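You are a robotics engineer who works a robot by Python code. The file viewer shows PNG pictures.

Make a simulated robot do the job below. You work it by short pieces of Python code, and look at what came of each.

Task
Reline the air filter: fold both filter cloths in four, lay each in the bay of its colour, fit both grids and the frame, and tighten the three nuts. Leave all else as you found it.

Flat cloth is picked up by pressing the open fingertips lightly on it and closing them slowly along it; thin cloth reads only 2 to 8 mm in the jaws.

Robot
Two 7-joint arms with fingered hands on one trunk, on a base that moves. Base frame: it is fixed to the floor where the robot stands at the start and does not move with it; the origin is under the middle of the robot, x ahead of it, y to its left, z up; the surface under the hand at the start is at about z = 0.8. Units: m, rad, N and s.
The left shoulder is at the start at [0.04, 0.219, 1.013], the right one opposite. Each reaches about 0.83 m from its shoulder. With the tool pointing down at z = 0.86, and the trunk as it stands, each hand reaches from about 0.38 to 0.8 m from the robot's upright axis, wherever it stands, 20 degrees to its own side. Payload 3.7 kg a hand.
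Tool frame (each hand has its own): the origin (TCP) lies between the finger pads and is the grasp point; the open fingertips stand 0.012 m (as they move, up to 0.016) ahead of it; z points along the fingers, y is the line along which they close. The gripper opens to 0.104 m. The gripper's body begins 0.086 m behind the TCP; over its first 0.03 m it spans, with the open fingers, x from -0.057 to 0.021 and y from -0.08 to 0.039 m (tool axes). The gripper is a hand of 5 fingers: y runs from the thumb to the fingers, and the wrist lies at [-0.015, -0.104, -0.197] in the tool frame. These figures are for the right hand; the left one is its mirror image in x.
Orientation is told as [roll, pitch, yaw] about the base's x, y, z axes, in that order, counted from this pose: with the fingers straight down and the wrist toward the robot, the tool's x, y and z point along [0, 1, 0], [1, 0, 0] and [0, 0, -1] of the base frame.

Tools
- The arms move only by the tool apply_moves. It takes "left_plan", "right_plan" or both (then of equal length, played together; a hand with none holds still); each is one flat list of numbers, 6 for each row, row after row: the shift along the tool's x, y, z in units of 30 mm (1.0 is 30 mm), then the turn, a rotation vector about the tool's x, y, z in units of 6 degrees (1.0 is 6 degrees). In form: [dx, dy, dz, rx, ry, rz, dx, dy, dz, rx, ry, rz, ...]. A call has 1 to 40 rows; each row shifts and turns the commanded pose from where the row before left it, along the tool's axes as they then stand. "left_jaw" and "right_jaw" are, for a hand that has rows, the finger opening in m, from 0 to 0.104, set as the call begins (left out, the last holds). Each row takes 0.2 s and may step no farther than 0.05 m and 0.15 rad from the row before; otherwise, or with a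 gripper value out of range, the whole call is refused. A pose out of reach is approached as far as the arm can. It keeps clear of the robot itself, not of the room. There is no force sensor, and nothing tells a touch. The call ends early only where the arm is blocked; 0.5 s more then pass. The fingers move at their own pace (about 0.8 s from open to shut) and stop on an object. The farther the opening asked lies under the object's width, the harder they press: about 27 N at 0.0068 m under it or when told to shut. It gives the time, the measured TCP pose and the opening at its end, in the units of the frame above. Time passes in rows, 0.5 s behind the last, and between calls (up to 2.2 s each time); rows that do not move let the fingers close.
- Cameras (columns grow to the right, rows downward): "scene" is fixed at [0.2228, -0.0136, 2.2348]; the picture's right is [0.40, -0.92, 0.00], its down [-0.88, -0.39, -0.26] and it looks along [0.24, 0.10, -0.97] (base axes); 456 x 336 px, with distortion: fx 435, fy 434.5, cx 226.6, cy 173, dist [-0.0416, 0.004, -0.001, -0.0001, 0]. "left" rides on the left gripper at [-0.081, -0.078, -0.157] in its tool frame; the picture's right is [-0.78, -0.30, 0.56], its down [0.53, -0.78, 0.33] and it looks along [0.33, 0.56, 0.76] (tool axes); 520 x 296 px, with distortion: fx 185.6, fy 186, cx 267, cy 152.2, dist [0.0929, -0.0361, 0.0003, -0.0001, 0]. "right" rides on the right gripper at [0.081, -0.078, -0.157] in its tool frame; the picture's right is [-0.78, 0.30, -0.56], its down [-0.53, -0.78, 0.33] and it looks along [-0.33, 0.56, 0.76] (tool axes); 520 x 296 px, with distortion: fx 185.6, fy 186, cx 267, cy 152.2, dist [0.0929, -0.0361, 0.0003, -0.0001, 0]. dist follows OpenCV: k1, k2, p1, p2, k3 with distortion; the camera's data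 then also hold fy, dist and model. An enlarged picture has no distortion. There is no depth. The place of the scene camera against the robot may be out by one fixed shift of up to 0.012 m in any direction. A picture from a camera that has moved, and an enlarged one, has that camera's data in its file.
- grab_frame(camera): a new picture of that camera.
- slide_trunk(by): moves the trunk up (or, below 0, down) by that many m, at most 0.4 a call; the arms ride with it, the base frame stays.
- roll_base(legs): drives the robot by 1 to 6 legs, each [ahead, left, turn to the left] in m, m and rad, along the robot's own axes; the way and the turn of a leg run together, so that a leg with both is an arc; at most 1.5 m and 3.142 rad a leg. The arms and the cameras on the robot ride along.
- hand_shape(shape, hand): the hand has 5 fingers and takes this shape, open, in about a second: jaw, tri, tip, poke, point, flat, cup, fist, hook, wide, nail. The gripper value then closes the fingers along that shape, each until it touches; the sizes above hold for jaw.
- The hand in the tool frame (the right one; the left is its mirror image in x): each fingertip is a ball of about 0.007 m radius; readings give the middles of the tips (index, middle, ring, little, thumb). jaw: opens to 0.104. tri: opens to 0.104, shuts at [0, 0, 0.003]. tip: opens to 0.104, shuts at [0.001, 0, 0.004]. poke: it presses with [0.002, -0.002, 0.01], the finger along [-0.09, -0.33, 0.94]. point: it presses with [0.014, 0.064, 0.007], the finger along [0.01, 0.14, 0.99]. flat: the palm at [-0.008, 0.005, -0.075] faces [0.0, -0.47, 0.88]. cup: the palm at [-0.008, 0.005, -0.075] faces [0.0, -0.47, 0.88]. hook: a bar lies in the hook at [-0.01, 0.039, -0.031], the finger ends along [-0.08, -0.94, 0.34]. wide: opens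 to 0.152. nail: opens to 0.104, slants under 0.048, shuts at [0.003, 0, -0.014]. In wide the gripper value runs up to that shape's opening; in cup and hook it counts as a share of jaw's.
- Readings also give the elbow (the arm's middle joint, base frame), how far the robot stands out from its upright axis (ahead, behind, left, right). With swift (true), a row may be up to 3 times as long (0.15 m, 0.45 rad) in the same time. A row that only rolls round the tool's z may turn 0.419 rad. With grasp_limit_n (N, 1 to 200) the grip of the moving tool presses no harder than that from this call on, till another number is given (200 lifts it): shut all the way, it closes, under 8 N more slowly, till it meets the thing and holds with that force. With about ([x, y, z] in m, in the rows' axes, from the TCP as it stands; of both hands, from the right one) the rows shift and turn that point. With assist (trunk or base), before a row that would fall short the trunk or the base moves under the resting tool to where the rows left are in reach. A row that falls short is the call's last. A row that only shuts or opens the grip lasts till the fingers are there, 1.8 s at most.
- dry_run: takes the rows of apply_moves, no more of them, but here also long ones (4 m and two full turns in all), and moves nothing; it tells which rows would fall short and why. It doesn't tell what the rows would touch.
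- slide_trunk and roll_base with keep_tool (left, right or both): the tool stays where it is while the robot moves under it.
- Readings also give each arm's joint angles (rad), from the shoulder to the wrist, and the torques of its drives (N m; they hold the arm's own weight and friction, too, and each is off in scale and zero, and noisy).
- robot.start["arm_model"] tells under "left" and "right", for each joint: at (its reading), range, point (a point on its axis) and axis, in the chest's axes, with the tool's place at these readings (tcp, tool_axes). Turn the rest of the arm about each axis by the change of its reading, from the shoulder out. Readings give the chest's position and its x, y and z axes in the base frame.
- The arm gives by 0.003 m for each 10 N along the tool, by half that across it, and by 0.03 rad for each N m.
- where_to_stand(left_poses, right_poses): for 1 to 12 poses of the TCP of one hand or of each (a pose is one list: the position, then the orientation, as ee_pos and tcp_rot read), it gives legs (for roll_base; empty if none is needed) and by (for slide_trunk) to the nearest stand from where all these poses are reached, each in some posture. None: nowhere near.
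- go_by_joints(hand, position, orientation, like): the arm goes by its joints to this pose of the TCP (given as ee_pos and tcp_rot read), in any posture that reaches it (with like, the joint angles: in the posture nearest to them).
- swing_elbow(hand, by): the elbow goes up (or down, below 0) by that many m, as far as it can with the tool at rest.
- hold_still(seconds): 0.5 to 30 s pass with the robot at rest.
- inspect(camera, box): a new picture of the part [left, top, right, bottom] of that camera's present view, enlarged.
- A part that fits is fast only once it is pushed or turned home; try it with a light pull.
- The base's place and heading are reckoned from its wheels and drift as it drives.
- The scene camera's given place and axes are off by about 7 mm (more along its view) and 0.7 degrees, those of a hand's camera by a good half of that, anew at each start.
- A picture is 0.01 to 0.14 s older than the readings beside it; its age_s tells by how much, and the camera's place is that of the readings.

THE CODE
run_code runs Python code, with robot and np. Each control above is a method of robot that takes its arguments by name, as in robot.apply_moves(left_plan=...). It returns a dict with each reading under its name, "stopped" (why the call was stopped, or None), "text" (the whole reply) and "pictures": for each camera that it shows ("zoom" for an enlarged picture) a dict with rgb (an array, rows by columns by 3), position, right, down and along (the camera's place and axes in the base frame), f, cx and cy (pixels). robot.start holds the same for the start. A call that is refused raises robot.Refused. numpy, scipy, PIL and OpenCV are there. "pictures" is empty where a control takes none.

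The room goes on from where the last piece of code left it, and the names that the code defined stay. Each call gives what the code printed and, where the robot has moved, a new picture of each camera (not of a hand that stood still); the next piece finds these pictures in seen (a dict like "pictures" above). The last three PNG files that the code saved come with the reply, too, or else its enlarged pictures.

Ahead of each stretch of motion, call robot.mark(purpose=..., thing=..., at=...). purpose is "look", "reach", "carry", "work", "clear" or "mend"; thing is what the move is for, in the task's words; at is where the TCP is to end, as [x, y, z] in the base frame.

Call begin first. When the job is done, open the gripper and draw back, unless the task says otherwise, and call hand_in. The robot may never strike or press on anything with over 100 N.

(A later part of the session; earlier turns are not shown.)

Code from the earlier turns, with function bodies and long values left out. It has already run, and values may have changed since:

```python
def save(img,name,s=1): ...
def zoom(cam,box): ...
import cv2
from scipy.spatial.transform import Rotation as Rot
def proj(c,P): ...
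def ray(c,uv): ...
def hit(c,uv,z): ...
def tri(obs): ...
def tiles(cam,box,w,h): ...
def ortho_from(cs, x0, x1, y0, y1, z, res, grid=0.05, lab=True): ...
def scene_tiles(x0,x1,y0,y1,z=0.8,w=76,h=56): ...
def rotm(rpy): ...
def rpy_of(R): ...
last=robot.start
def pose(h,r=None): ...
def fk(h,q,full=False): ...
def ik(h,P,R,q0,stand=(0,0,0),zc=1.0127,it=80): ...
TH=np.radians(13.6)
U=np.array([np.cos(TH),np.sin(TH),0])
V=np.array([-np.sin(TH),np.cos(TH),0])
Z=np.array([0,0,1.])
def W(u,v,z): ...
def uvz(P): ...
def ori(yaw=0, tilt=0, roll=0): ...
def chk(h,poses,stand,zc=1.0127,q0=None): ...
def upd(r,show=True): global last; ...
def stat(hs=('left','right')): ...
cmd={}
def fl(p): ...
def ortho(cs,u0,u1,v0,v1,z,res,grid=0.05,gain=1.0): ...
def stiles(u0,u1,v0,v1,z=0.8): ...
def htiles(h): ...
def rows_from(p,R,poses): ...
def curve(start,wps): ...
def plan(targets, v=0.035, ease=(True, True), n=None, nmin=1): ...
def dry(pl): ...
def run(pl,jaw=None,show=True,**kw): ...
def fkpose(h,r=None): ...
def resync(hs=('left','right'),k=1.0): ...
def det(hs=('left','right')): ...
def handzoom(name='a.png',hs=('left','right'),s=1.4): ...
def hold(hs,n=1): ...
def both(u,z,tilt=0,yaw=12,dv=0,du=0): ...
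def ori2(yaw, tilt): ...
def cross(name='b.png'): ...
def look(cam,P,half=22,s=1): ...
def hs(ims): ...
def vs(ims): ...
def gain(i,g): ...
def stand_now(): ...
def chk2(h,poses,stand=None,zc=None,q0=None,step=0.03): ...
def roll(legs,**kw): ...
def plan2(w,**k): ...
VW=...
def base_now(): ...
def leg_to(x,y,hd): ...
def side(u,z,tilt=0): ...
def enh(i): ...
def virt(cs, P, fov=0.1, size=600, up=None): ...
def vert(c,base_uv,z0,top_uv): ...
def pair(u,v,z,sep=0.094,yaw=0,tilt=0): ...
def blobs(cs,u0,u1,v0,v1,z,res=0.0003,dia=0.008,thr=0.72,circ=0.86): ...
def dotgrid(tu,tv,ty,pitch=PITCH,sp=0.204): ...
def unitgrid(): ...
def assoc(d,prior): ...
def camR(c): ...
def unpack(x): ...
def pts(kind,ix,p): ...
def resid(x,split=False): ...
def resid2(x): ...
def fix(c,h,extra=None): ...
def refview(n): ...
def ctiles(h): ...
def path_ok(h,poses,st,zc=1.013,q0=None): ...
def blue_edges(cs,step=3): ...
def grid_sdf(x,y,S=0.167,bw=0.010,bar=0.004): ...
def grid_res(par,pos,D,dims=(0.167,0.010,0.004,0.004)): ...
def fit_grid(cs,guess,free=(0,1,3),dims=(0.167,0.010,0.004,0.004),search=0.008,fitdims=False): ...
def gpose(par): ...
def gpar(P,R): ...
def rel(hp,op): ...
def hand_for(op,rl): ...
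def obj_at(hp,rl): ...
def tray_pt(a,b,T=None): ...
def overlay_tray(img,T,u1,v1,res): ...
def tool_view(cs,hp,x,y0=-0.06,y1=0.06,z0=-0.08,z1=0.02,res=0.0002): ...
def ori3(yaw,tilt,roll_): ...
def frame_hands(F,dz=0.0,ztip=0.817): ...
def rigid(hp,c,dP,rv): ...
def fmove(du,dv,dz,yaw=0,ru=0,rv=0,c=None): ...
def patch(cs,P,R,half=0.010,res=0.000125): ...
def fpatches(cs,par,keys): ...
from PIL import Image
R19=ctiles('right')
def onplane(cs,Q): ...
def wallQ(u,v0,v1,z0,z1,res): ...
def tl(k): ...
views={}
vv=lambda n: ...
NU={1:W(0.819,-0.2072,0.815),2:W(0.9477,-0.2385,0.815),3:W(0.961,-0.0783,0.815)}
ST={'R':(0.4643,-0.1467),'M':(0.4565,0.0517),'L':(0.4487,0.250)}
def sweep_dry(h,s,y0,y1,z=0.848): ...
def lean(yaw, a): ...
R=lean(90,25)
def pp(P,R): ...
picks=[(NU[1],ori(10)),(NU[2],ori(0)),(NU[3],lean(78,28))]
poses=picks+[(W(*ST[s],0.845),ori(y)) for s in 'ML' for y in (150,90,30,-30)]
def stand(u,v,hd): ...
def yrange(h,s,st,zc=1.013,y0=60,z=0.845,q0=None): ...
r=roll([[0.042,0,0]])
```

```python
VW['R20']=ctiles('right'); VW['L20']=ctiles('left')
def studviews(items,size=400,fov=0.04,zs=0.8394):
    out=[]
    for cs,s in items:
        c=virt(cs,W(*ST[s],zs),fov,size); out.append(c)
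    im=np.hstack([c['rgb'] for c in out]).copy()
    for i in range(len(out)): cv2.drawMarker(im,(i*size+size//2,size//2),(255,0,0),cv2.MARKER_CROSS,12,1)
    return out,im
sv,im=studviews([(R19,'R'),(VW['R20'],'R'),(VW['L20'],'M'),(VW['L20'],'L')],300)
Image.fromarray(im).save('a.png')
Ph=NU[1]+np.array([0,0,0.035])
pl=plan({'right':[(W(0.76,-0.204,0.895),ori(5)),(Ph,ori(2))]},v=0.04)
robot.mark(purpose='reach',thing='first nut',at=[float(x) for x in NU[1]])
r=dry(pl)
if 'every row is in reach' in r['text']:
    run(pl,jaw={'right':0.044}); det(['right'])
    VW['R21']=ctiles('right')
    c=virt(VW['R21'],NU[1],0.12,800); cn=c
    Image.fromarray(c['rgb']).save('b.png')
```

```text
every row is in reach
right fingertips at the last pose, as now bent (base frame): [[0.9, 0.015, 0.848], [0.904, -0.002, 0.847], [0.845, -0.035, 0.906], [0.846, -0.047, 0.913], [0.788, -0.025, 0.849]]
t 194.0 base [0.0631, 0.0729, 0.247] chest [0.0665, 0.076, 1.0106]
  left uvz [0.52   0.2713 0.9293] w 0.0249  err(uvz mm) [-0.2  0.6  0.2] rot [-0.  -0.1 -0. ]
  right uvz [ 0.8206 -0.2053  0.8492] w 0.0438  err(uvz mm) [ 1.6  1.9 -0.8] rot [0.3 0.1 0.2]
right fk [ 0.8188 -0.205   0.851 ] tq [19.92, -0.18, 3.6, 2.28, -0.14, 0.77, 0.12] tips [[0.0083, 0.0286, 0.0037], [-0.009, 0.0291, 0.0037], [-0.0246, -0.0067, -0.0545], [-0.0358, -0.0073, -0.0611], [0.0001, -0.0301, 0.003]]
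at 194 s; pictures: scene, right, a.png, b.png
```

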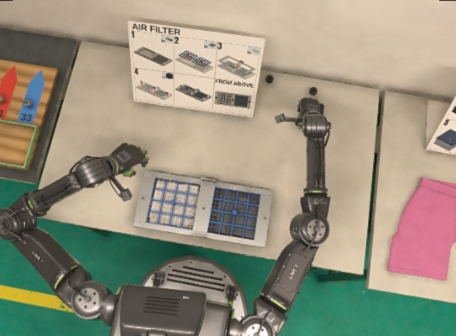

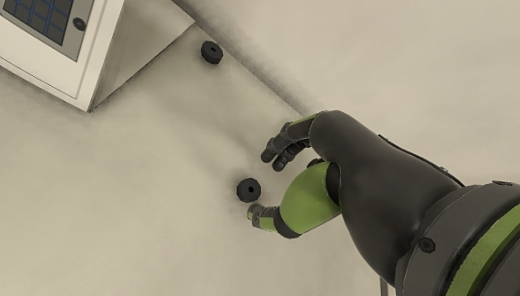

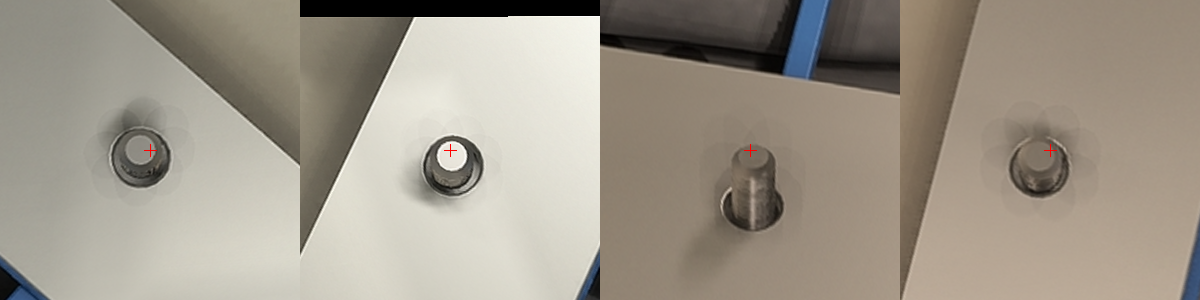

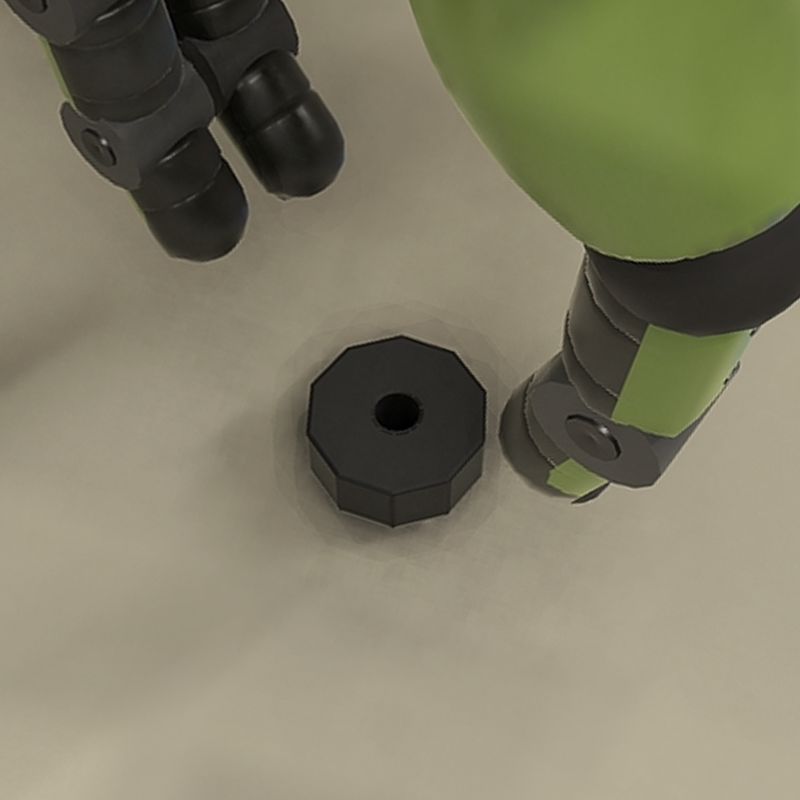

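```python
vx=np.array([(402,337),(456,351),(486,390),(484,441),(449,481),(393,494),(337,478),(307,436),(312,385),(348,349)],float)
for z in (0.814,0.815,0.816):
    Q=np.array([uvz(hit(cn,p,z)) for p in vx]); c0=Q.mean(0); d=Q-c0
    print(z,c0.round(4),np.linalg.norm(d,axis=1).mean().round(4),(np.degrees(np.arctan2(d[:,1],d[:,0]))%36).round(0))
p,res=tri([(cn,vx.mean(0)),(views[1,'R17'],np.array((148,144))),(views[1,'L18'],np.array((137.5,152.5))),(views[1,'R19'],np.array((140.5,150)))]); print(uvz(p).round(4),np.round(res,4))
top=hit(cn,np.array((393,494.)),0.815)
for dz in (0.008,0.009,0.01,0.011,0.012): print(dz,proj(cn,top-dz*Z).round(1))
print('hole',np.linalg.norm(hit(cn,np.array((373,413.)),0.815)-hit(cn,np.array((423,414.)),0.815)))
for c,uv in zip(sv,[(140,150),(153,155),(154,158),(140,154)]): print(uvz(hit(c,np.array(uv,float),0.8394)).round(4))
c3=virt(VW['R21'],NU[3],0.12,600); Image.fromarray(np.clip(c3['rgb']*1.4,0,255).astype(np.uint8)).save('a.png')
```

```text
0.814 [ 0.818  -0.2058  0.814 ] 0.0139 [26. 26. 28. 26. 26. 26. 27. 28. 26. 27.]
0.815 [ 0.8176 -0.2054  0.815 ] 0.0139 [26. 26. 28. 26. 26. 26. 27. 28. 26. 27.]
0.816 [ 0.8172 -0.205   0.816 ] 0.0138 [26. 26. 28. 26. 26. 26. 27. 28. 26. 27.]
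[ 0.8186 -0.2067  0.8148] [0.0015 0.0007 0.0009 0.0002]
0.008 [393.2 519.2]
0.009 [393.2 522.2]
0.01 [393.3 525.3]
0.011 [393.3 528.3]
0.012 [393.3 531.2]
hole 0.007460099594932322
[ 0.4653 -0.1458  0.8394]
[ 0.4647 -0.146   0.8394]
[0.4557 0.0529 0.8394]
[0.4478 0.2511 0.8394]
at 194 s; pictures: a.png
```

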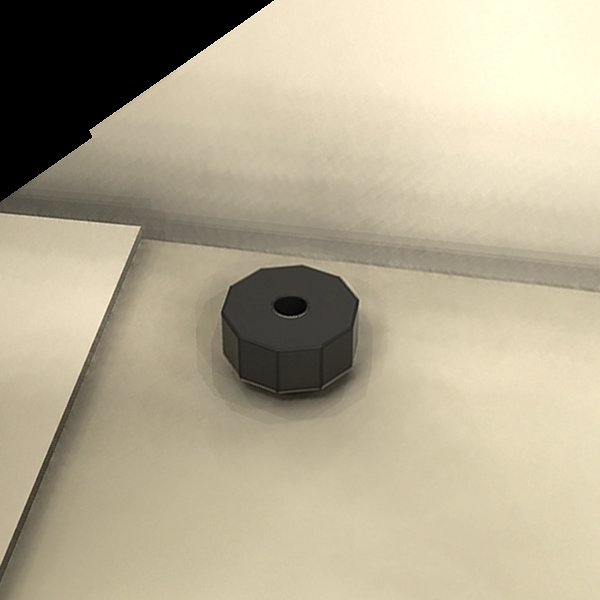

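```python
ST={'R':(0.4649,-0.1460),'M':(0.4563,0.0525),'L':(0.4480,0.2510)}
Pg=W(0.8166,-0.2072,0.8142)
pl=plan({'right':[(Pg,ori(8.5))]},v=0.016)
print(len(pl['right']))
run(pl); det(['right'])
run(hold(['right'],2),jaw={'right':0.0205}); det(['right'])
VW['R22']=ctiles('right')
c=virt(VW['R22'],W(0.818,-0.206,0.812),0.07,800); cn=c
Image.fromarray(np.clip(c['rgb']*1.5,0,255).astype(np.uint8)).save('b.png')
```

```text
5
t 195.5 base [0.0631, 0.0729, 0.247] chest [0.0666, 0.0761, 1.0106]
  left uvz [0.5201 0.2707 0.9291] w 0.0249  err(uvz mm) [-0.  -0.1  0. ] rot [-0.  -0.1 -0. ]
  right uvz [ 0.8179 -0.2063  0.8145] w 0.0438  err(uvz mm) [1.3 0.9 0.3] rot [ 0.  -0.1 -0.3]
right fk [ 0.8168 -0.2047  0.8162] tq [20.48, 0.19, 3.88, 2.4, 0.0, 0.65, 0.09] tips [[0.0083, 0.0286, 0.0037], [-0.009, 0.0291, 0.0037], [-0.0246, -0.0067, -0.0545], [-0.0358, -0.0073, -0.0611], [0.0001, -0.0301, 0.003]]
t 197.0 base [0.0631, 0.0729, 0.247] chest [0.0666, 0.0761, 1.0106]
  left uvz [0.5201 0.2707 0.9291] w 0.0249  err(uvz mm) [-0.  -0.1  0. ] rot [-0.  -0.1 -0. ]
  right uvz [ 0.8179 -0.2063  0.8146] w 0.0211  err(uvz mm) [1.3 0.9 0.4] rot [ 0.  -0.1 -0.3]
right fk [ 0.817  -0.2061  0.8168] tq [20.53, -0.36, 3.94, 2.28, 0.03, 0.65, 0.05] tips [[0.0093, 0.0178, 0.0042], [-0.0092, 0.017, 0.0034], [-0.0241, -0.0065, -0.0619], [-0.0356, -0.0067, -0.0681], [0.0014, -0.0185, 0.0022]]
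at 197 s; pictures: scene, right, b.png
```

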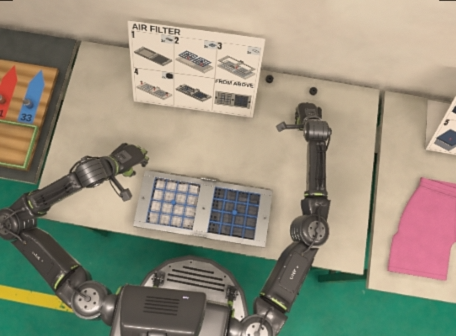

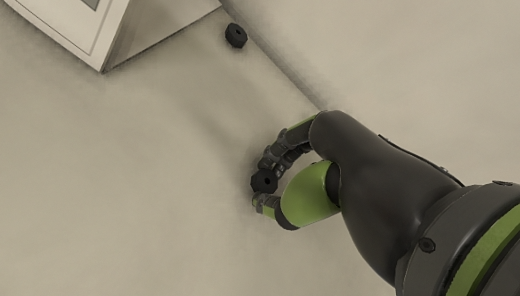

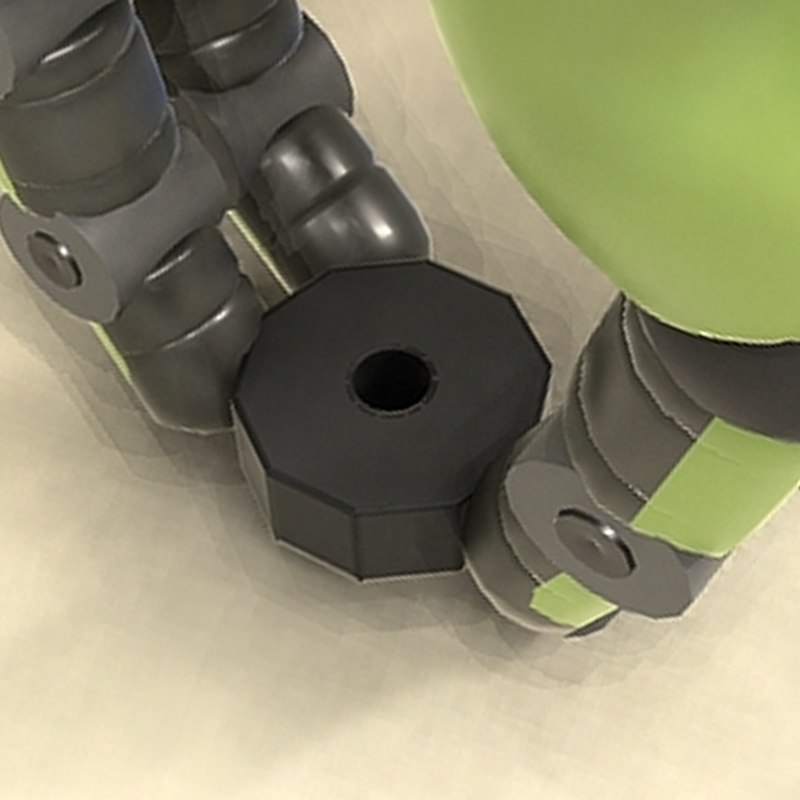

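```python
from scipy.optimize import least_squares
def nut_pts(c0,Rn):
    a=np.radians(36*np.arange(10)); ring=np.c_[0.0139*np.cos(a),0.0139*np.sin(a),np.zeros(10)]
    return c0+ring@Rn.T, c0+(ring-[0,0,0.010])@Rn.T
def nut_fit(c,top,bot=(),hole=None,P0=None,fixed_up=False):
    best=None
    top=np.array(top,float); bot=np.array(bot,float).reshape(-1,2)
    def res(x):
        Rn=Rot.from_rotvec(x[3]*U+x[4]*V).as_matrix()@Rot.from_euler('z',TH+x[5]).as_matrix() if not fixed_up else Rot.from_euler('z',TH+x[5]).as_matrix()
        c0=W(*x[:3]); T,B=nut_pts(c0,Rn); t=proj(c,T); b=proj(c,B); o=[]
        for p in top: d=t-p; o.append(d[np.argmin((d**2).sum(1))])
        for p in bot: d=b-p; o.append(d[np.argmin((d**2).sum(1))])
        if hole is not None: o.append(proj(c,c0)-hole)
        return np.r_[np.concatenate(o),(x[2]-uvz(P0)[2])/0.001*1.0]
    c00=hit(c,np.array(hole,float),P0[2])
    for a in np.radians((0,9,18,27)):
        s=least_squares(res,np.r_[uvz(c00),0,0,a],x_scale=[.001,.001,.001,.02,.02,.02],loss='soft_l1',f_scale=2)
        if best is None or s.cost<best.cost: best=s
    x=best.x; print('nut top',x[:3].round(4),'tilt about u,v',np.degrees(x[3:5]).round(1),'ang',round(np.degrees(x[5])%36,1),'rms',np.sqrt((best.fun**2).mean()).round(2))
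    return W(*x[:3]),Rot.from_rotvec(x[3]*U+x[4]*V).as_matrix()@Z
c0,ax=nut_fit(cn,[(428,261),(512,294),(551,369),(356,513),(268,480),(231,403),(333,268)],[(360,578),(277,540)],(392,381),W(0.818,-0.206,0.815))
P,R=pose('right'); print('in tool',(R.T@(c0-P)).round(4),(R.T@ax).round(3))
Ps=W(*ST['R'],0.877)
pl=plan({'right':[(W(0.8166,-0.2072,0.835),ori(8.5)),(W(0.77,-0.20,0.875),ori(20)),(W(0.60,-0.17,0.895),ori(90)),(Ps,ori(165))]},v=0.044)
print(len(pl['right']))
robot.mark(purpose='carry',thing='first nut',at=[float(x) for x in W(*ST['R'],0.85)])
r=dry(pl)
if 'every row is in reach' in r['text']:
    run(pl); det(['right'])
    VW['R23']=ctiles('right')
    cn=virt(VW['R23'],Ps-0.015*Z,0.07,900)
    Image.fromarray(np.clip(cn['rgb']*1.2,0,255).astype(np.uint8)).save('b.png')
```

```text
nut top [ 0.8179 -0.2051  0.8153] tilt about u,v [-2.6  0.8] ang 23.4 rms 2.11
in tool [ 0.0012  0.0001 -0.0007] [ 0.042  0.021 -0.999]
23
every row is in reach
right fingertips at the last pose, as now bent (base frame): [[0.468, -0.041, 0.873], [0.47, -0.023, 0.874], [0.494, -0.009, 0.939], [0.494, 0.003, 0.945], [0.504, -0.033, 0.875]]
t 202.1 base [0.0631, 0.0729, 0.247] chest [0.0661, 0.0741, 1.0094]
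  left uvz [0.5201 0.2706 0.9286] w 0.0249  err(uvz mm) [-0.  -0.2 -0.5] rot [0. 0. 0.]
  right uvz [ 0.4645 -0.1444  0.8775] w 0.0219  err(uvz mm) [-0.4  1.6  0.5] rot [ 0.2 -0.1  0.2]
right fk [ 0.4634 -0.1456  0.8782] tq [14.96, -0.96, 6.82, -0.24, 0.74, -0.35, 0.09] tips [[0.0093, 0.0178, 0.0042], [-0.0079, 0.0176, 0.0044], [-0.0254, -0.0062, -0.0617], [-0.0356, -0.0067, -0.0681], [0.001, -0.0192, 0.0026]]
at 202 s; pictures: scene, right, b.png
```

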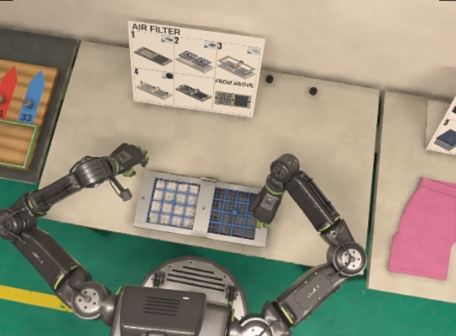

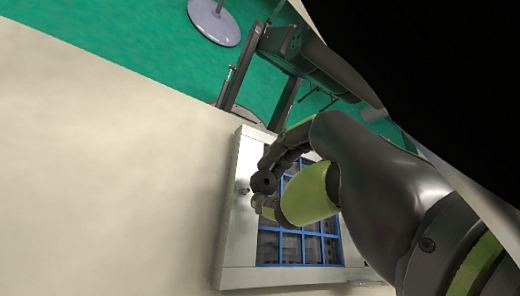

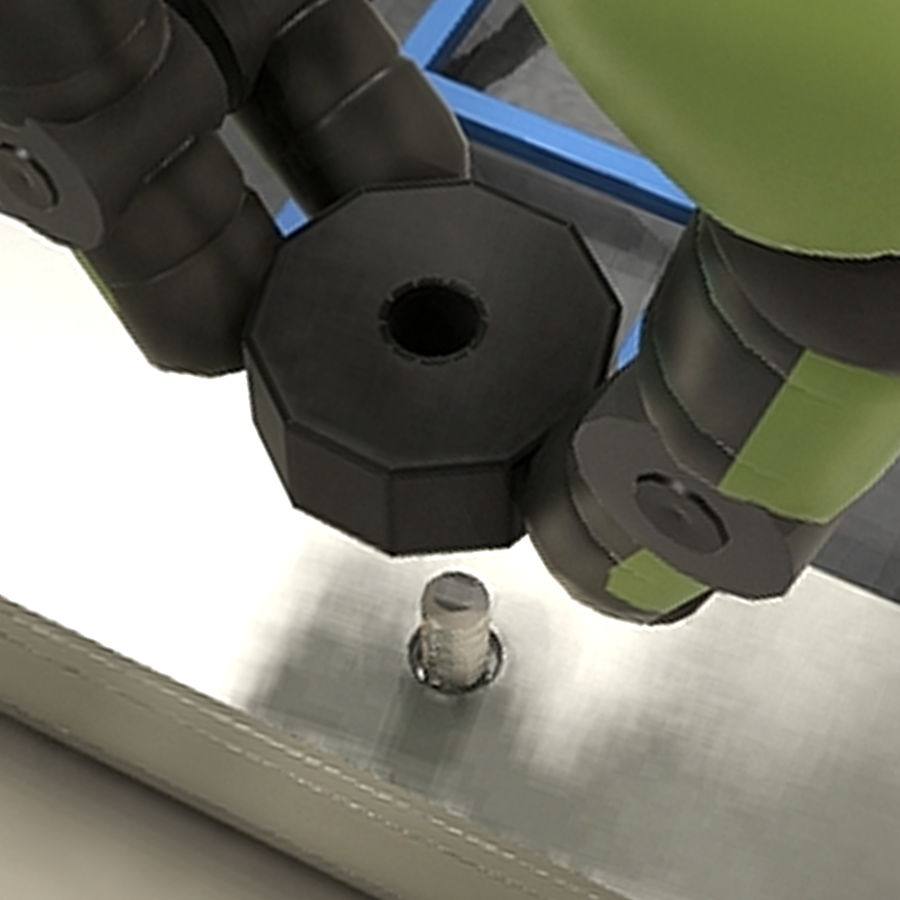

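```python
P,R=pose('right')
c0,ax=nut_fit(cn,[(472,178),(574,222),(620,308),(512,461),(390,469),(287,420),(244,339),(361,183)],[(394,555),(295,507),(510,547)],(433,320),P+0.0007*Z)
print('in tool',(R.T@(c0-P)).round(4),(R.T@ax).round(3),'bottom',uvz(c0-0.015*ax).round(4))
print('stud top',uvz(hit(cn,np.array((456,591.)),0.8394)).round(4),'base',uvz(hit(cn,np.array((456,653.)),0.828)).round(4))
VW['L23']=ctiles('left')
cl=virt(VW['L23'],Ps-0.015*Z,0.09,800)
Image.fromarray(np.clip(cl['rgb']*1.2,0,255).astype(np.uint8)).save('a.png')
```

```text
nut top [ 0.4637 -0.1463  0.8785] tilt about u,v [-1.8 -1.7] ang 35.9 rms 2.43
in tool [ 0.0021  0.0002 -0.001 ] [-0.026  0.035 -0.999] bottom [ 0.4641 -0.1468  0.8635]
stud top [ 0.465  -0.1452  0.8394] base [ 0.4648 -0.1448  0.828 ]
at 202 s; pictures: a.png
```

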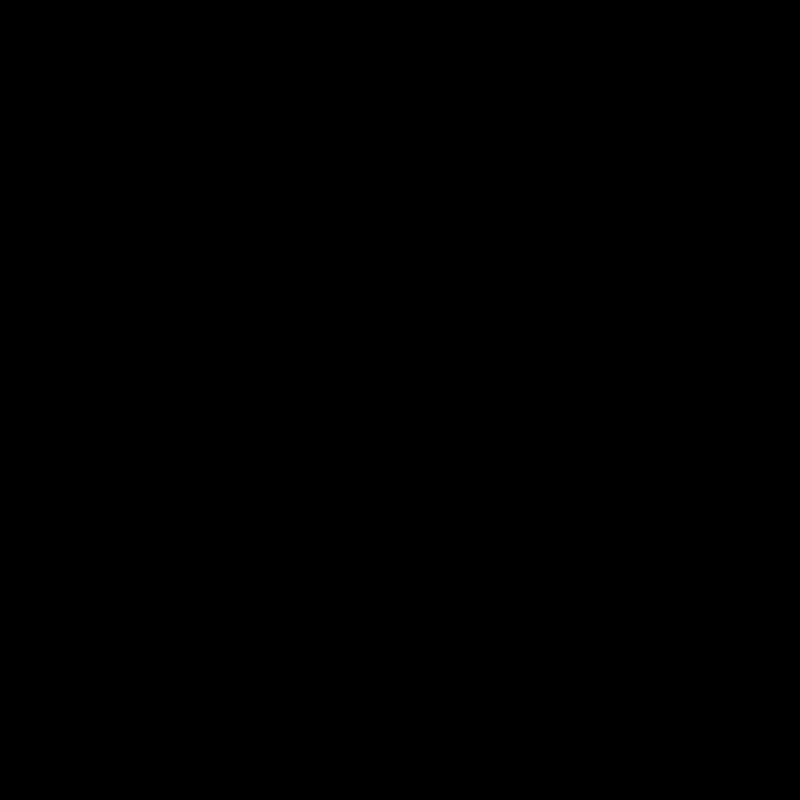

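```python
p0=uvz(cmd['right'][0]); print(p0)
tu,tv=p0[0]+0.0008,p0[1]+0.0016
pl=plan({'right':[(W(tu,tv,0.865),ori(165)),(W(tu,tv,0.8505),ori(165))]},v=0.007)
print(len(pl['right']))
run(pl); det(['right'])
def nutview(h='right',fov=0.07,size=900,g=1.3,name='b.png',dz=-0.008):
    cs=ctiles(h); c=virt(cs,pose(h)[0]+dz*Z,fov,size)
    Image.fromarray(np.clip(c['rgb']*g,0,255).astype(np.uint8)).save(name); return c
cn=nutview()
```

```text
[ 0.4649 -0.146   0.877 ]
6
t 203.5 base [0.0631, 0.0729, 0.247] chest [0.0661, 0.074, 1.009]
  left uvz [0.5201 0.2705 0.9291] w 0.0249  err(uvz mm) [-0.1 -0.3  0. ] rot [-0.  -0.1 -0. ]
  right uvz [ 0.4666 -0.1437  0.8503] w 0.0219  err(uvz mm) [ 0.9  0.7 -0.2] rot [ 0.1 -0.2  0. ]
right fk [ 0.4654 -0.1444  0.8514] tq [14.23, -0.52, 6.52, 0.24, 0.62, -0.28, 0.01] tips [[0.0093, 0.0178, 0.0042], [-0.0079, 0.0176, 0.0044], [-0.0254, -0.0062, -0.0617], [-0.0356, -0.0067, -0.0681], [0.001, -0.0192, 0.0026]]
at 204 s; pictures: scene, right, b.png
```

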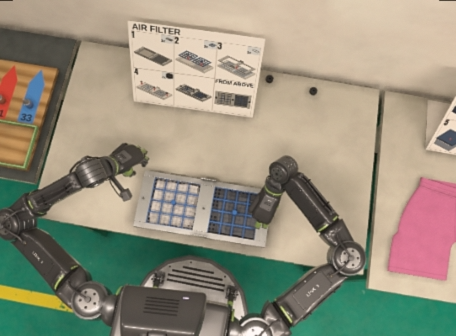

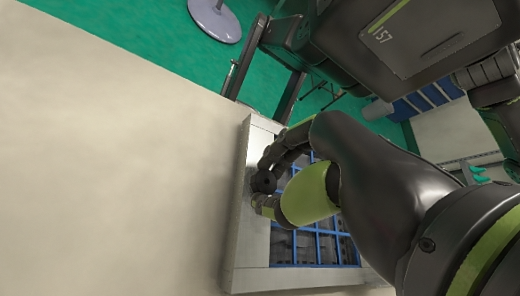

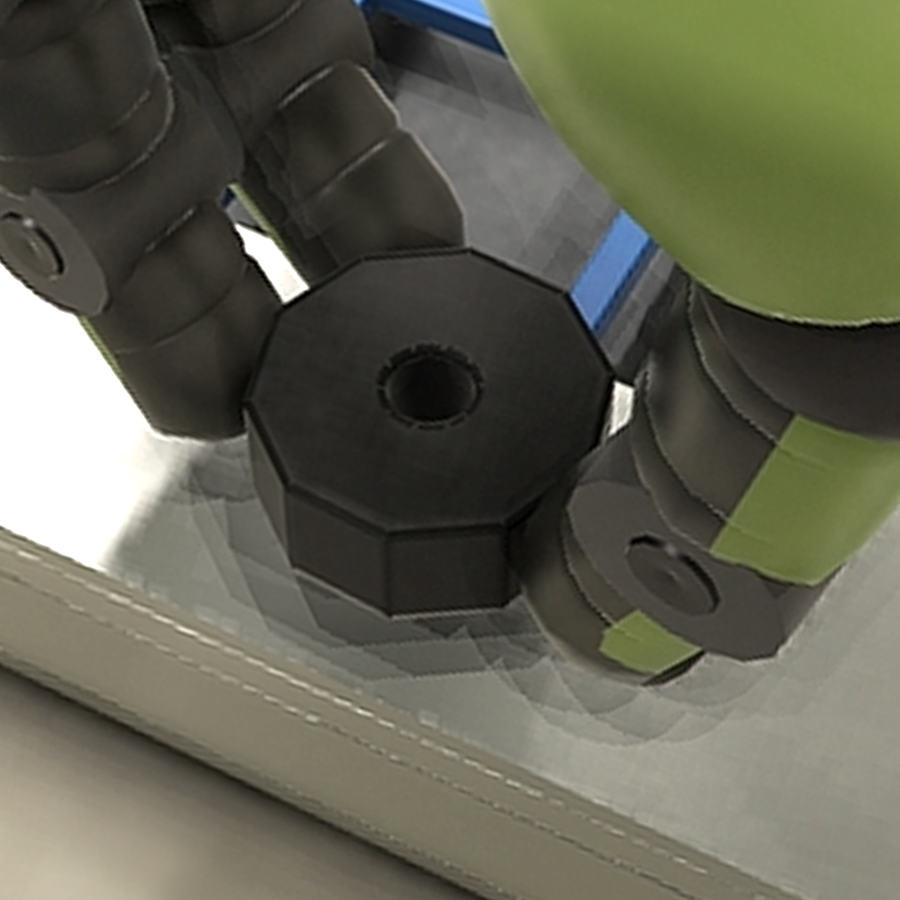

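```python
robot.mark(purpose='work',thing='first nut',at=[float(x) for x in W(tu,tv,0.843)])
pl=plan({'right':[(W(tu,tv,0.8455),ori(165))]},v=0.003,n=2)
run(pl); det(['right'])
cn=nutview()
```

```text
t 204.4 base [0.0631, 0.0729, 0.247] chest [0.0658, 0.074, 1.009]
  left uvz [0.52   0.2706 0.9291] w 0.0249  err(uvz mm) [-0.1 -0.2  0. ] rot [-0.  -0.1 -0. ]
  right uvz [ 0.4657 -0.1432  0.8463] w 0.0227  err(uvz mm) [-0.   1.2  0.8] rot [ 0.1 -0.2  0. ]
right fk [ 0.4647 -0.1447  0.8475] tq [13.16, -1.25, 5.7, 0.09, 0.44, -0.02, -0.05] tips [[0.0093, 0.0178, 0.0042], [-0.0091, 0.0174, 0.0028], [-0.0254, -0.0062, -0.0617], [-0.0356, -0.0067, -0.0681], [0.0017, -0.0174, 0.0034]]
at 204 s; pictures: scene, right, b.png
```

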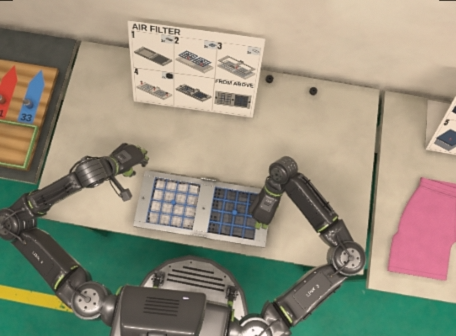

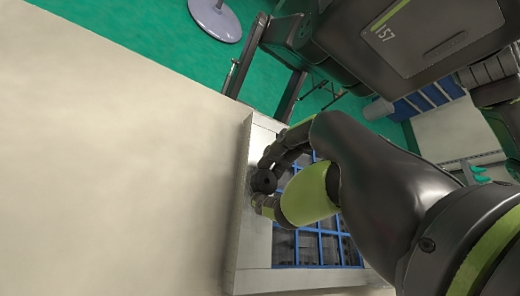

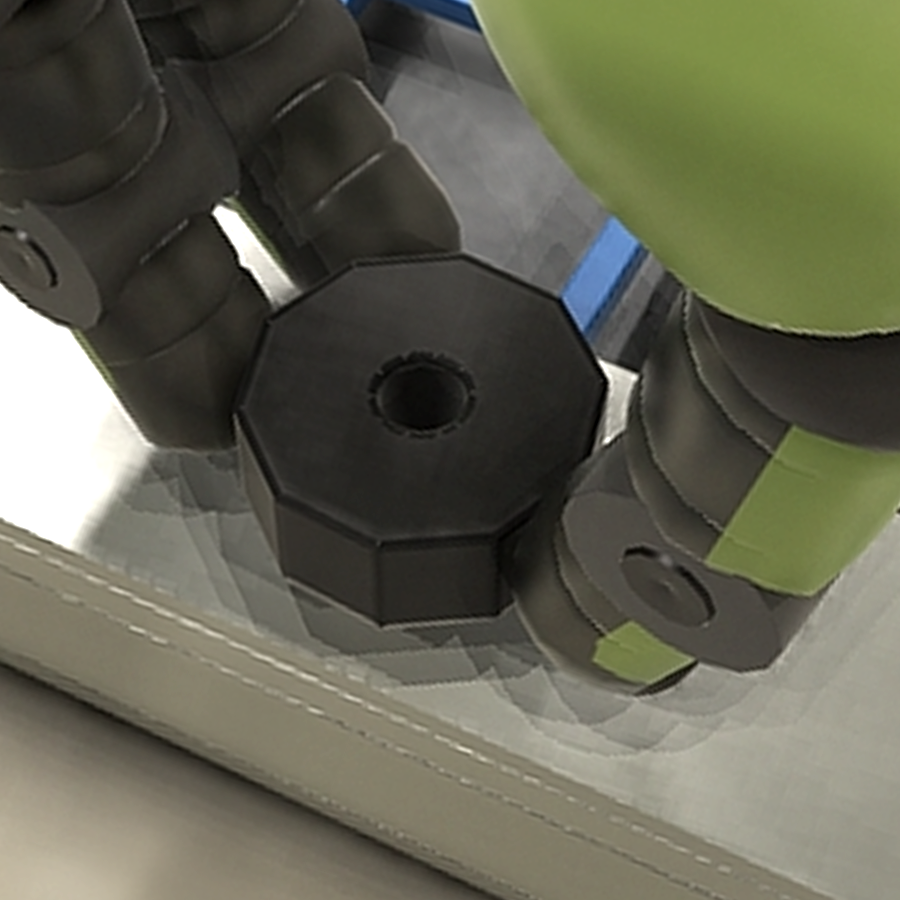

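```python
def turn_poses(ctr,y0,y1,z0,z1,off=(0.0007,0.0002),step=8.3,P0=None,Rrel=np.eye(3),nb=4):
    n=1
    def prof(n):
        w=np.ones(n)
        if n>4: w[0]=0.45; w[1]=0.85; w[-1]=0.45; w[-2]=0.85
        return w
    while abs(y1-y0)/prof(n).sum()>step: n+=1
    s=np.cumsum(prof(n))/prof(n).sum(); out=[]
    def at(t):
        R=ori(y0+(y1-y0)*t)@Rrel
        return W(ctr[0],ctr[1],z0+(z1-z0)*t)-R@np.array([off[0],off[1],0]),R
    d0=(P0-at(0)[0]) if P0 is not None else np.zeros(3)
    for i,t in enumerate(s):
        P,R=at(t); out.append((P+d0*max(0,1-(i+1)/nb),R))
    return out
CR=(0.4650,-0.1453)
pl={'right':turn_poses(CR,165,30,0.8455,0.8450,P0=cmd['right'][0])}
print(len(pl['right']))
r=dry(pl)
if 'every row is in reach' in r['text']:
    run(pl); det(['right']); cn=nutview()
```

```text
18
every row is in reach
right fingertips at the last pose, as now bent (base frame): [[0.494, -0.013, 0.842], [0.506, -0.027, 0.843], [0.5, -0.054, 0.908], [0.507, -0.063, 0.914], [0.474, -0.044, 0.843]]
t 208.5 base [0.0631, 0.0729, 0.247] chest [0.065, 0.0747, 1.0092]
  left uvz [0.519  0.2707 0.9299] w 0.0249  err(uvz mm) [-1.1 -0.   0.8] rot [-0.  -0.1 -0. ]
  right uvz [ 0.467  -0.1464  0.8459] w 0.0194  err(uvz mm) [ 1.8 -0.4  0.9] rot [ 0.  -0.2  0.1]
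right fk [ 0.4651 -0.1462  0.8461] tq [9.4, -2.79, 6.23, -0.77, -0.4, 0.56, 0.03] tips [[0.0089, 0.0175, 0.0039], [-0.0091, 0.0174, 0.0038], [-0.0252, -0.0074, -0.0562], [-0.0361, -0.0082, -0.0643], [0.0005, -0.02, 0.0047]]
at 208 s; pictures: scene, right, b.png
```

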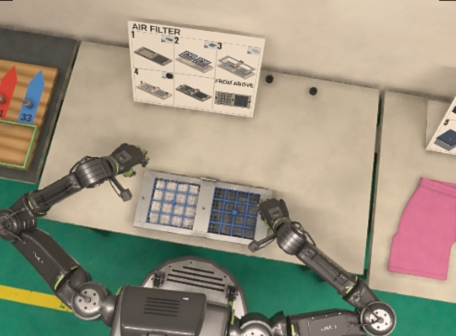

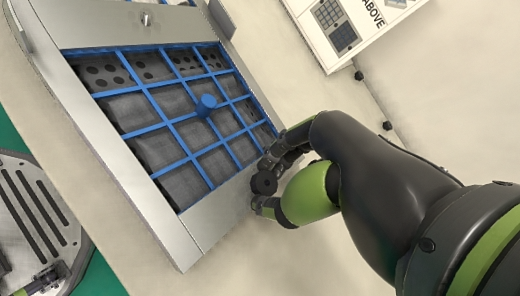

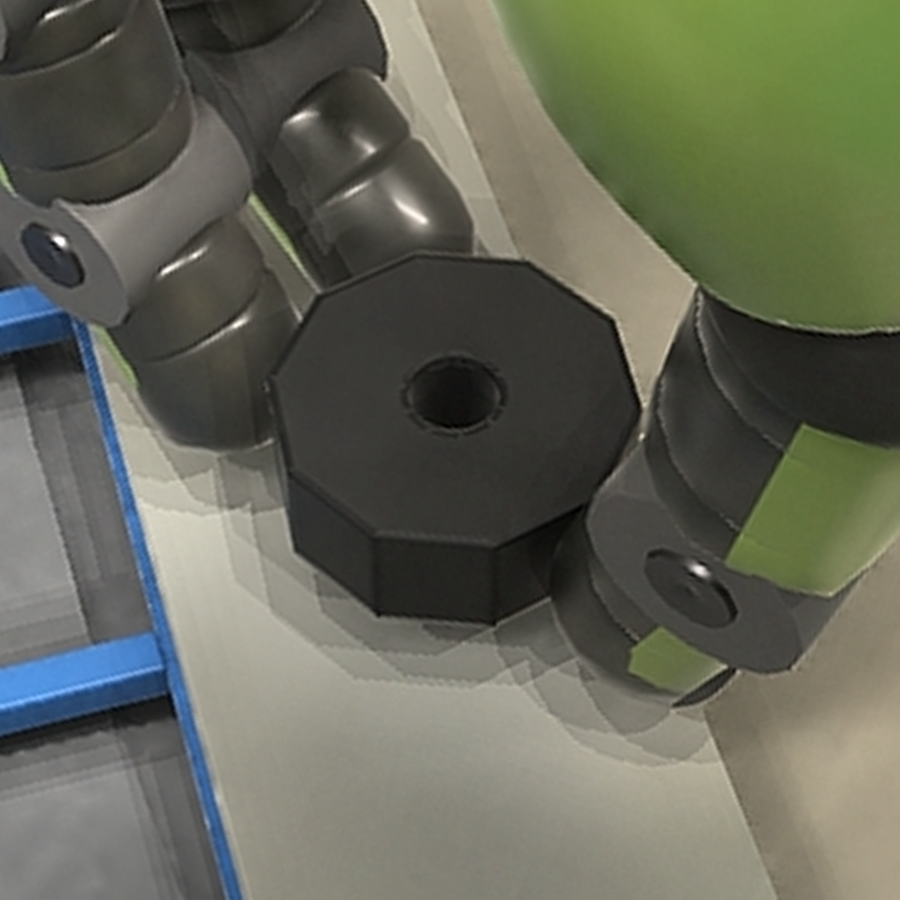

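```python
P,R=pose('right')
c0,ax=nut_fit(cn,[(418,253),(526,262),(614,322),(640,408),(495,546),(374,534),(289,474),(271,385),(318,294)],[(379,613),(495,623),(296,552)],(455,397),P+0.0007*Z)
print('in tool',(R.T@(c0-P)).round(4),(R.T@ax).round(3))
VW['R24']=ctiles('right')
cm=virt(VW['R24'],W(*ST['M'],0.8394),0.04,400); im=cm['rgb'].copy(); cv2.drawMarker(im,(200,200),(255,0,0),cv2.MARKER_CROSS,12,1)
L24=ctiles('left'); sv,im2=studviews([(L24,'M'),(L24,'L')],400)
zs=zoom('scene',[240,195,290,232])
Image.fromarray(np.hstack([im,im2])).save('a.png')
o=ortho(VW['R24'],0.452,0.482,-0.160,-0.130,uvz(c0)[2],0.00004,grid=0.005,gain=2.5)
print(type(o))
Image.fromarray(np.asarray(o).astype(np.uint8)).save('b.png')
Image.fromarray(zs['rgb']).save('c.png')
```

```text
nut top [ 0.4648 -0.1462  0.8479] tilt about u,v [-0.7  0.8] ang 33.8 rms 1.91
in tool [ 0.0013 -0.0017 -0.002 ] [ 0.002  0.02  -1.   ]
<class 'numpy.ndarray'>
at 208 s; pictures: a.png, b.png, c.png
```

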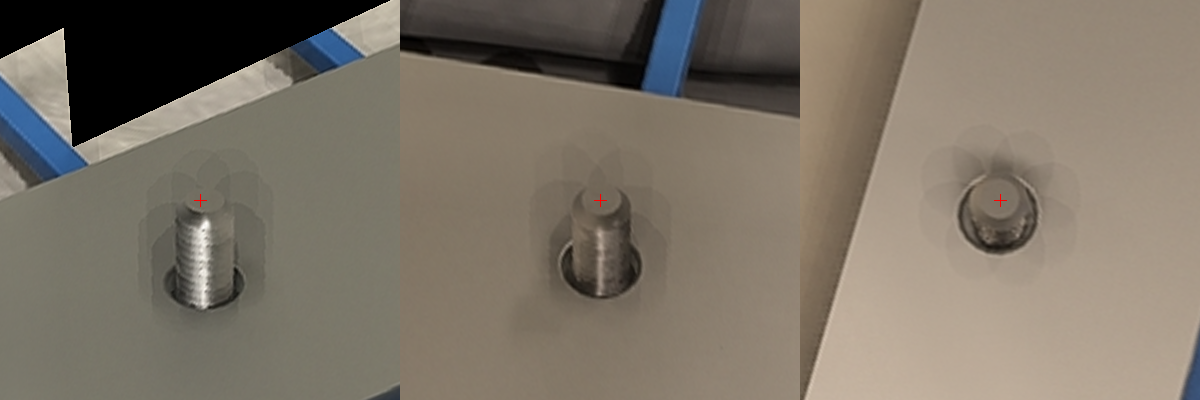

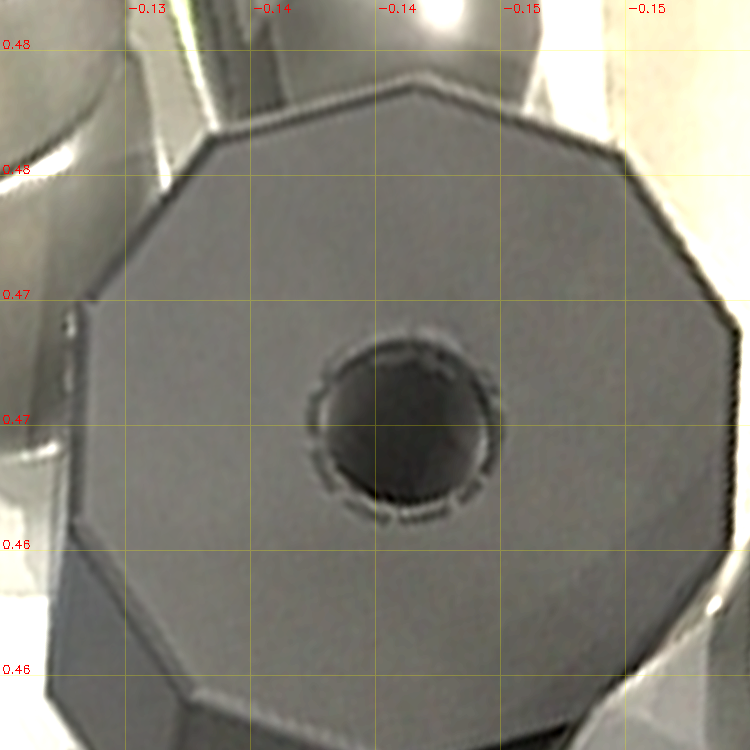

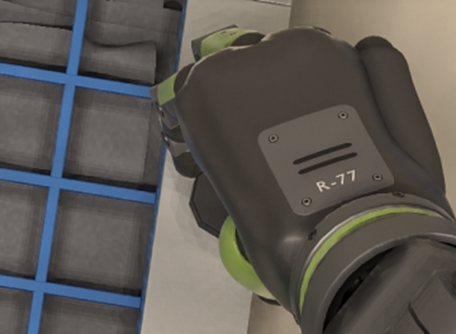

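```python
def topface(cs,c0,ax=Z,res=0.00007,half=0.016,ang=0):
    xs=np.arange(-half,half,res); X,Y=np.meshgrid(xs,xs)
    e1=U-(U@ax)*ax; e1/=np.linalg.norm(e1); e2=np.cross(ax,e1)
    Rr=Rot.from_rotvec(ax*np.radians(ang)).as_matrix(); e1=Rr@e1; e2=Rr@e2
    Q=c0-Y[...,None]*e1-X[...,None]*e2
    im,m=onplane(cs,Q); r=np.hypot(X,Y); M=((r>0.0045)&(r<0.0122)).astype(np.float32)
    g=im.mean(2); bl=lambda s:cv2.GaussianBlur(g*M,(0,0),s)/np.maximum(cv2.GaussianBlur(M,(0,0),s),1e-3)
    d=(bl(4)/np.maximum(bl(25),1)-1)*M
    return np.clip(im*2.5,0,255),np.repeat(np.clip(128+d*4000,0,255)[...,None],3,2),d
t1=topface(VW['R23'],W(0.4637,-0.1463,0.8785)); t2=topface(VW['R24'],c0); t0=topface(VW['R22'],W(0.8179,-0.2051,0.8153),ang=-156.5)
Image.fromarray(np.vstack([np.hstack([t0[0],t1[0],t2[0]]),np.hstack([t0[1],t1[1],t2[1]])]).astype(np.uint8)).save('a.png')
```

```text
at 208 s; pictures: a.png
```

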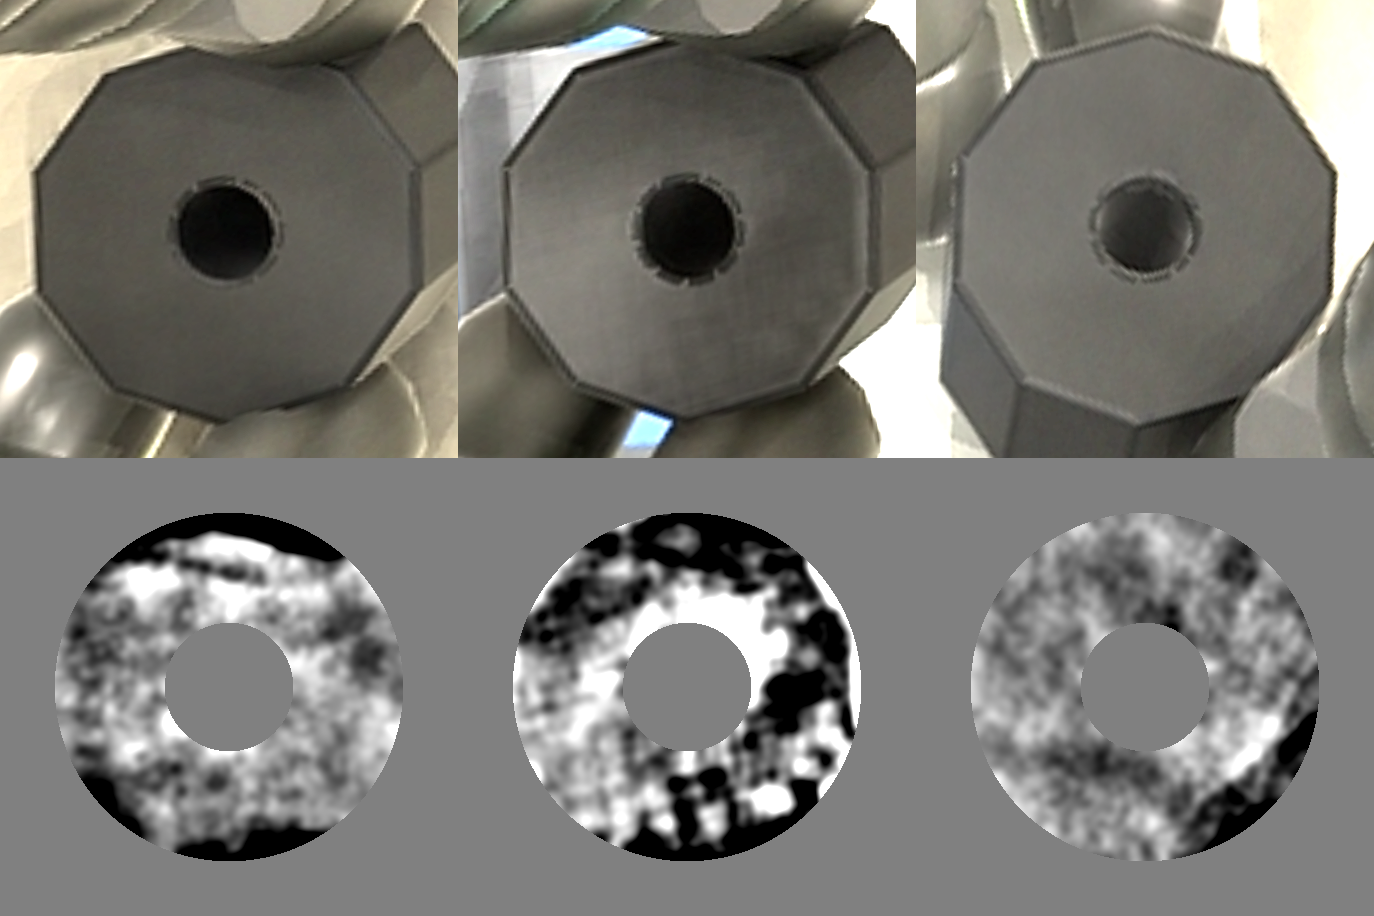

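```python
CR=(0.4643,-0.1455)
ps=turn_poses(CR,30,-24,0.8455,0.8455,P0=cmd['right'][0],off=(0.0004,-0.0003))
pl={'right':[cmd['right']]*2+ps}
r=dry(pl)
if 'every row is in reach' in r['text']:
    run(pl,jaw={'right':0.017}); det(['right']); cn=nutview()
```

```text
every row is in reach
right fingertips at the last pose, as now bent (base frame): [[0.505, -0.026, 0.842], [0.502, -0.044, 0.842], [0.475, -0.055, 0.903], [0.472, -0.067, 0.91], [0.467, -0.029, 0.842]]
t 211.1 base [0.0631, 0.0729, 0.247] chest [0.0659, 0.0741, 1.0074]
  left uvz [0.5192 0.2705 0.93  ] w 0.0249  err(uvz mm) [-1.  -0.3  0.9] rot [-0.  -0.1 -0. ]
  right uvz [ 0.4634 -0.1466  0.8456] w 0.0194  err(uvz mm) [-1.  -0.6  0.1] rot [ 0.1 -0.  -0.3]
right fk [ 0.4634 -0.1468  0.8462] tq [11.24, -3.08, 7.02, -1.19, -1.05, 0.31, 0.27] tips [[0.0089, 0.0175, 0.0039], [-0.0093, 0.0147, 0.003], [-0.025, -0.0037, -0.0646], [-0.0372, -0.0047, -0.0698], [0.0001, -0.0183, 0.0026]]
at 211 s; pictures: scene, right, b.png
```

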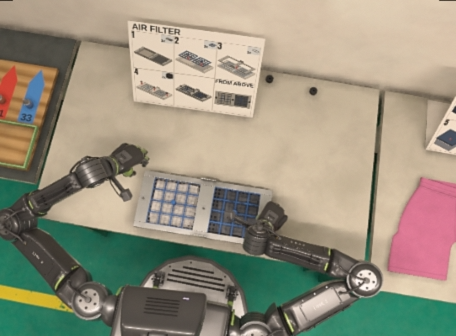

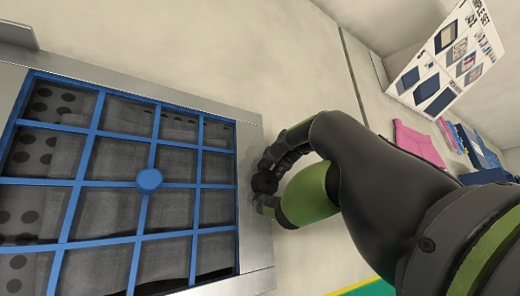

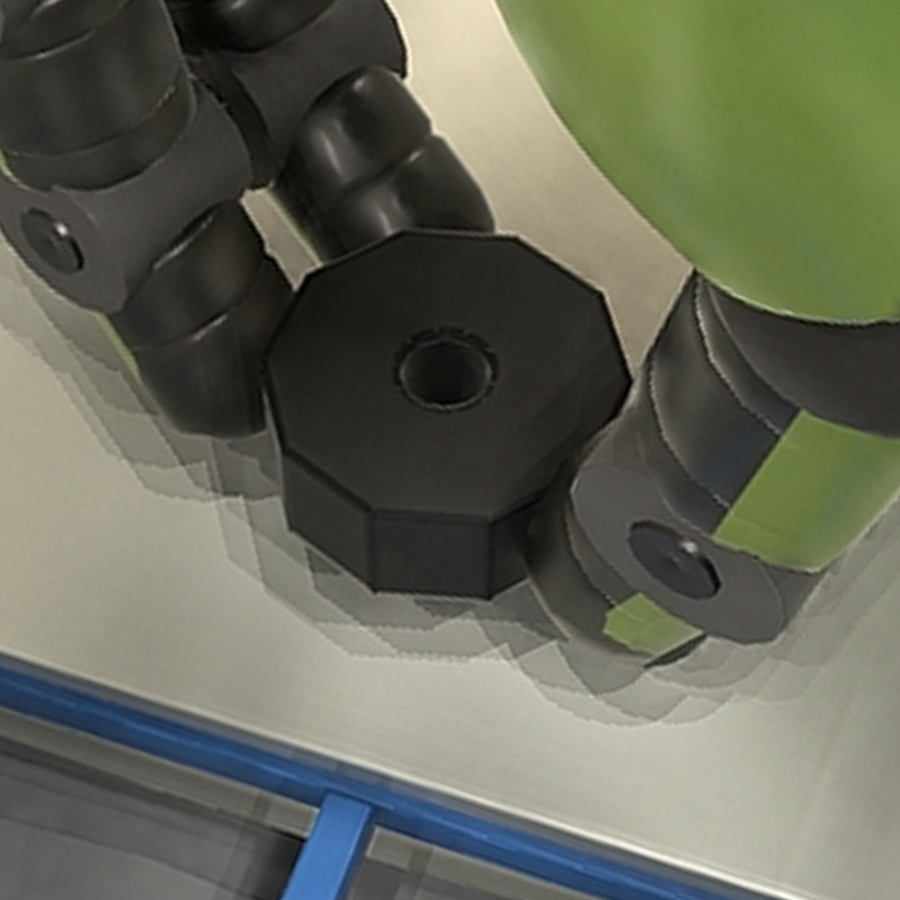

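```python
CR=(0.4646,-0.1453)
ps=turn_poses(CR,-24,-96,0.8455,0.845,P0=cmd['right'][0],off=(0.0004,-0.0003))
pl={'right':ps}
r=dry(pl)
if 'every row is in reach' in r['text']:
    run(pl); det(['right']); cn=nutview(g=2.0); print(last['right_joint angles'],last['right_elbow'])
```

```text
every row is in reach
right fingertips at the last pose, as now bent (base frame): [[0.497, -0.047, 0.841], [0.479, -0.048, 0.842], [0.461, -0.031, 0.91], [0.449, -0.032, 0.915], [0.484, -0.014, 0.842]]
t 213.8 base [0.0631, 0.0729, 0.247] chest [0.0649, 0.075, 1.0119]
  left uvz [0.5203 0.2708 0.9291] w 0.0249  err(uvz mm) [ 0.1 -0.   0. ] rot [-0.  -0.1 -0. ]
  right uvz [ 0.463  -0.1447  0.8439] w 0.0201  err(uvz mm) [-1.1  0.8 -1.1] rot [-0.1  0.   0.2]
right fk [ 0.4624 -0.144   0.8468] tq [14.03, -1.75, 5.25, -2.46, -0.53, -0.37, 0.08] tips [[0.0089, 0.0175, 0.0039], [-0.0093, 0.0147, 0.003], [-0.025, -0.0037, -0.0646], [-0.0372, -0.0047, -0.0698], [0.0005, -0.017, 0.004]]
[2.155, 0.487, -2.15, 2.019, 1.848, -1.766, 2.99] [0.4309, -0.1989, 1.1629]
at 214 s; pictures: scene, right, b.png
```

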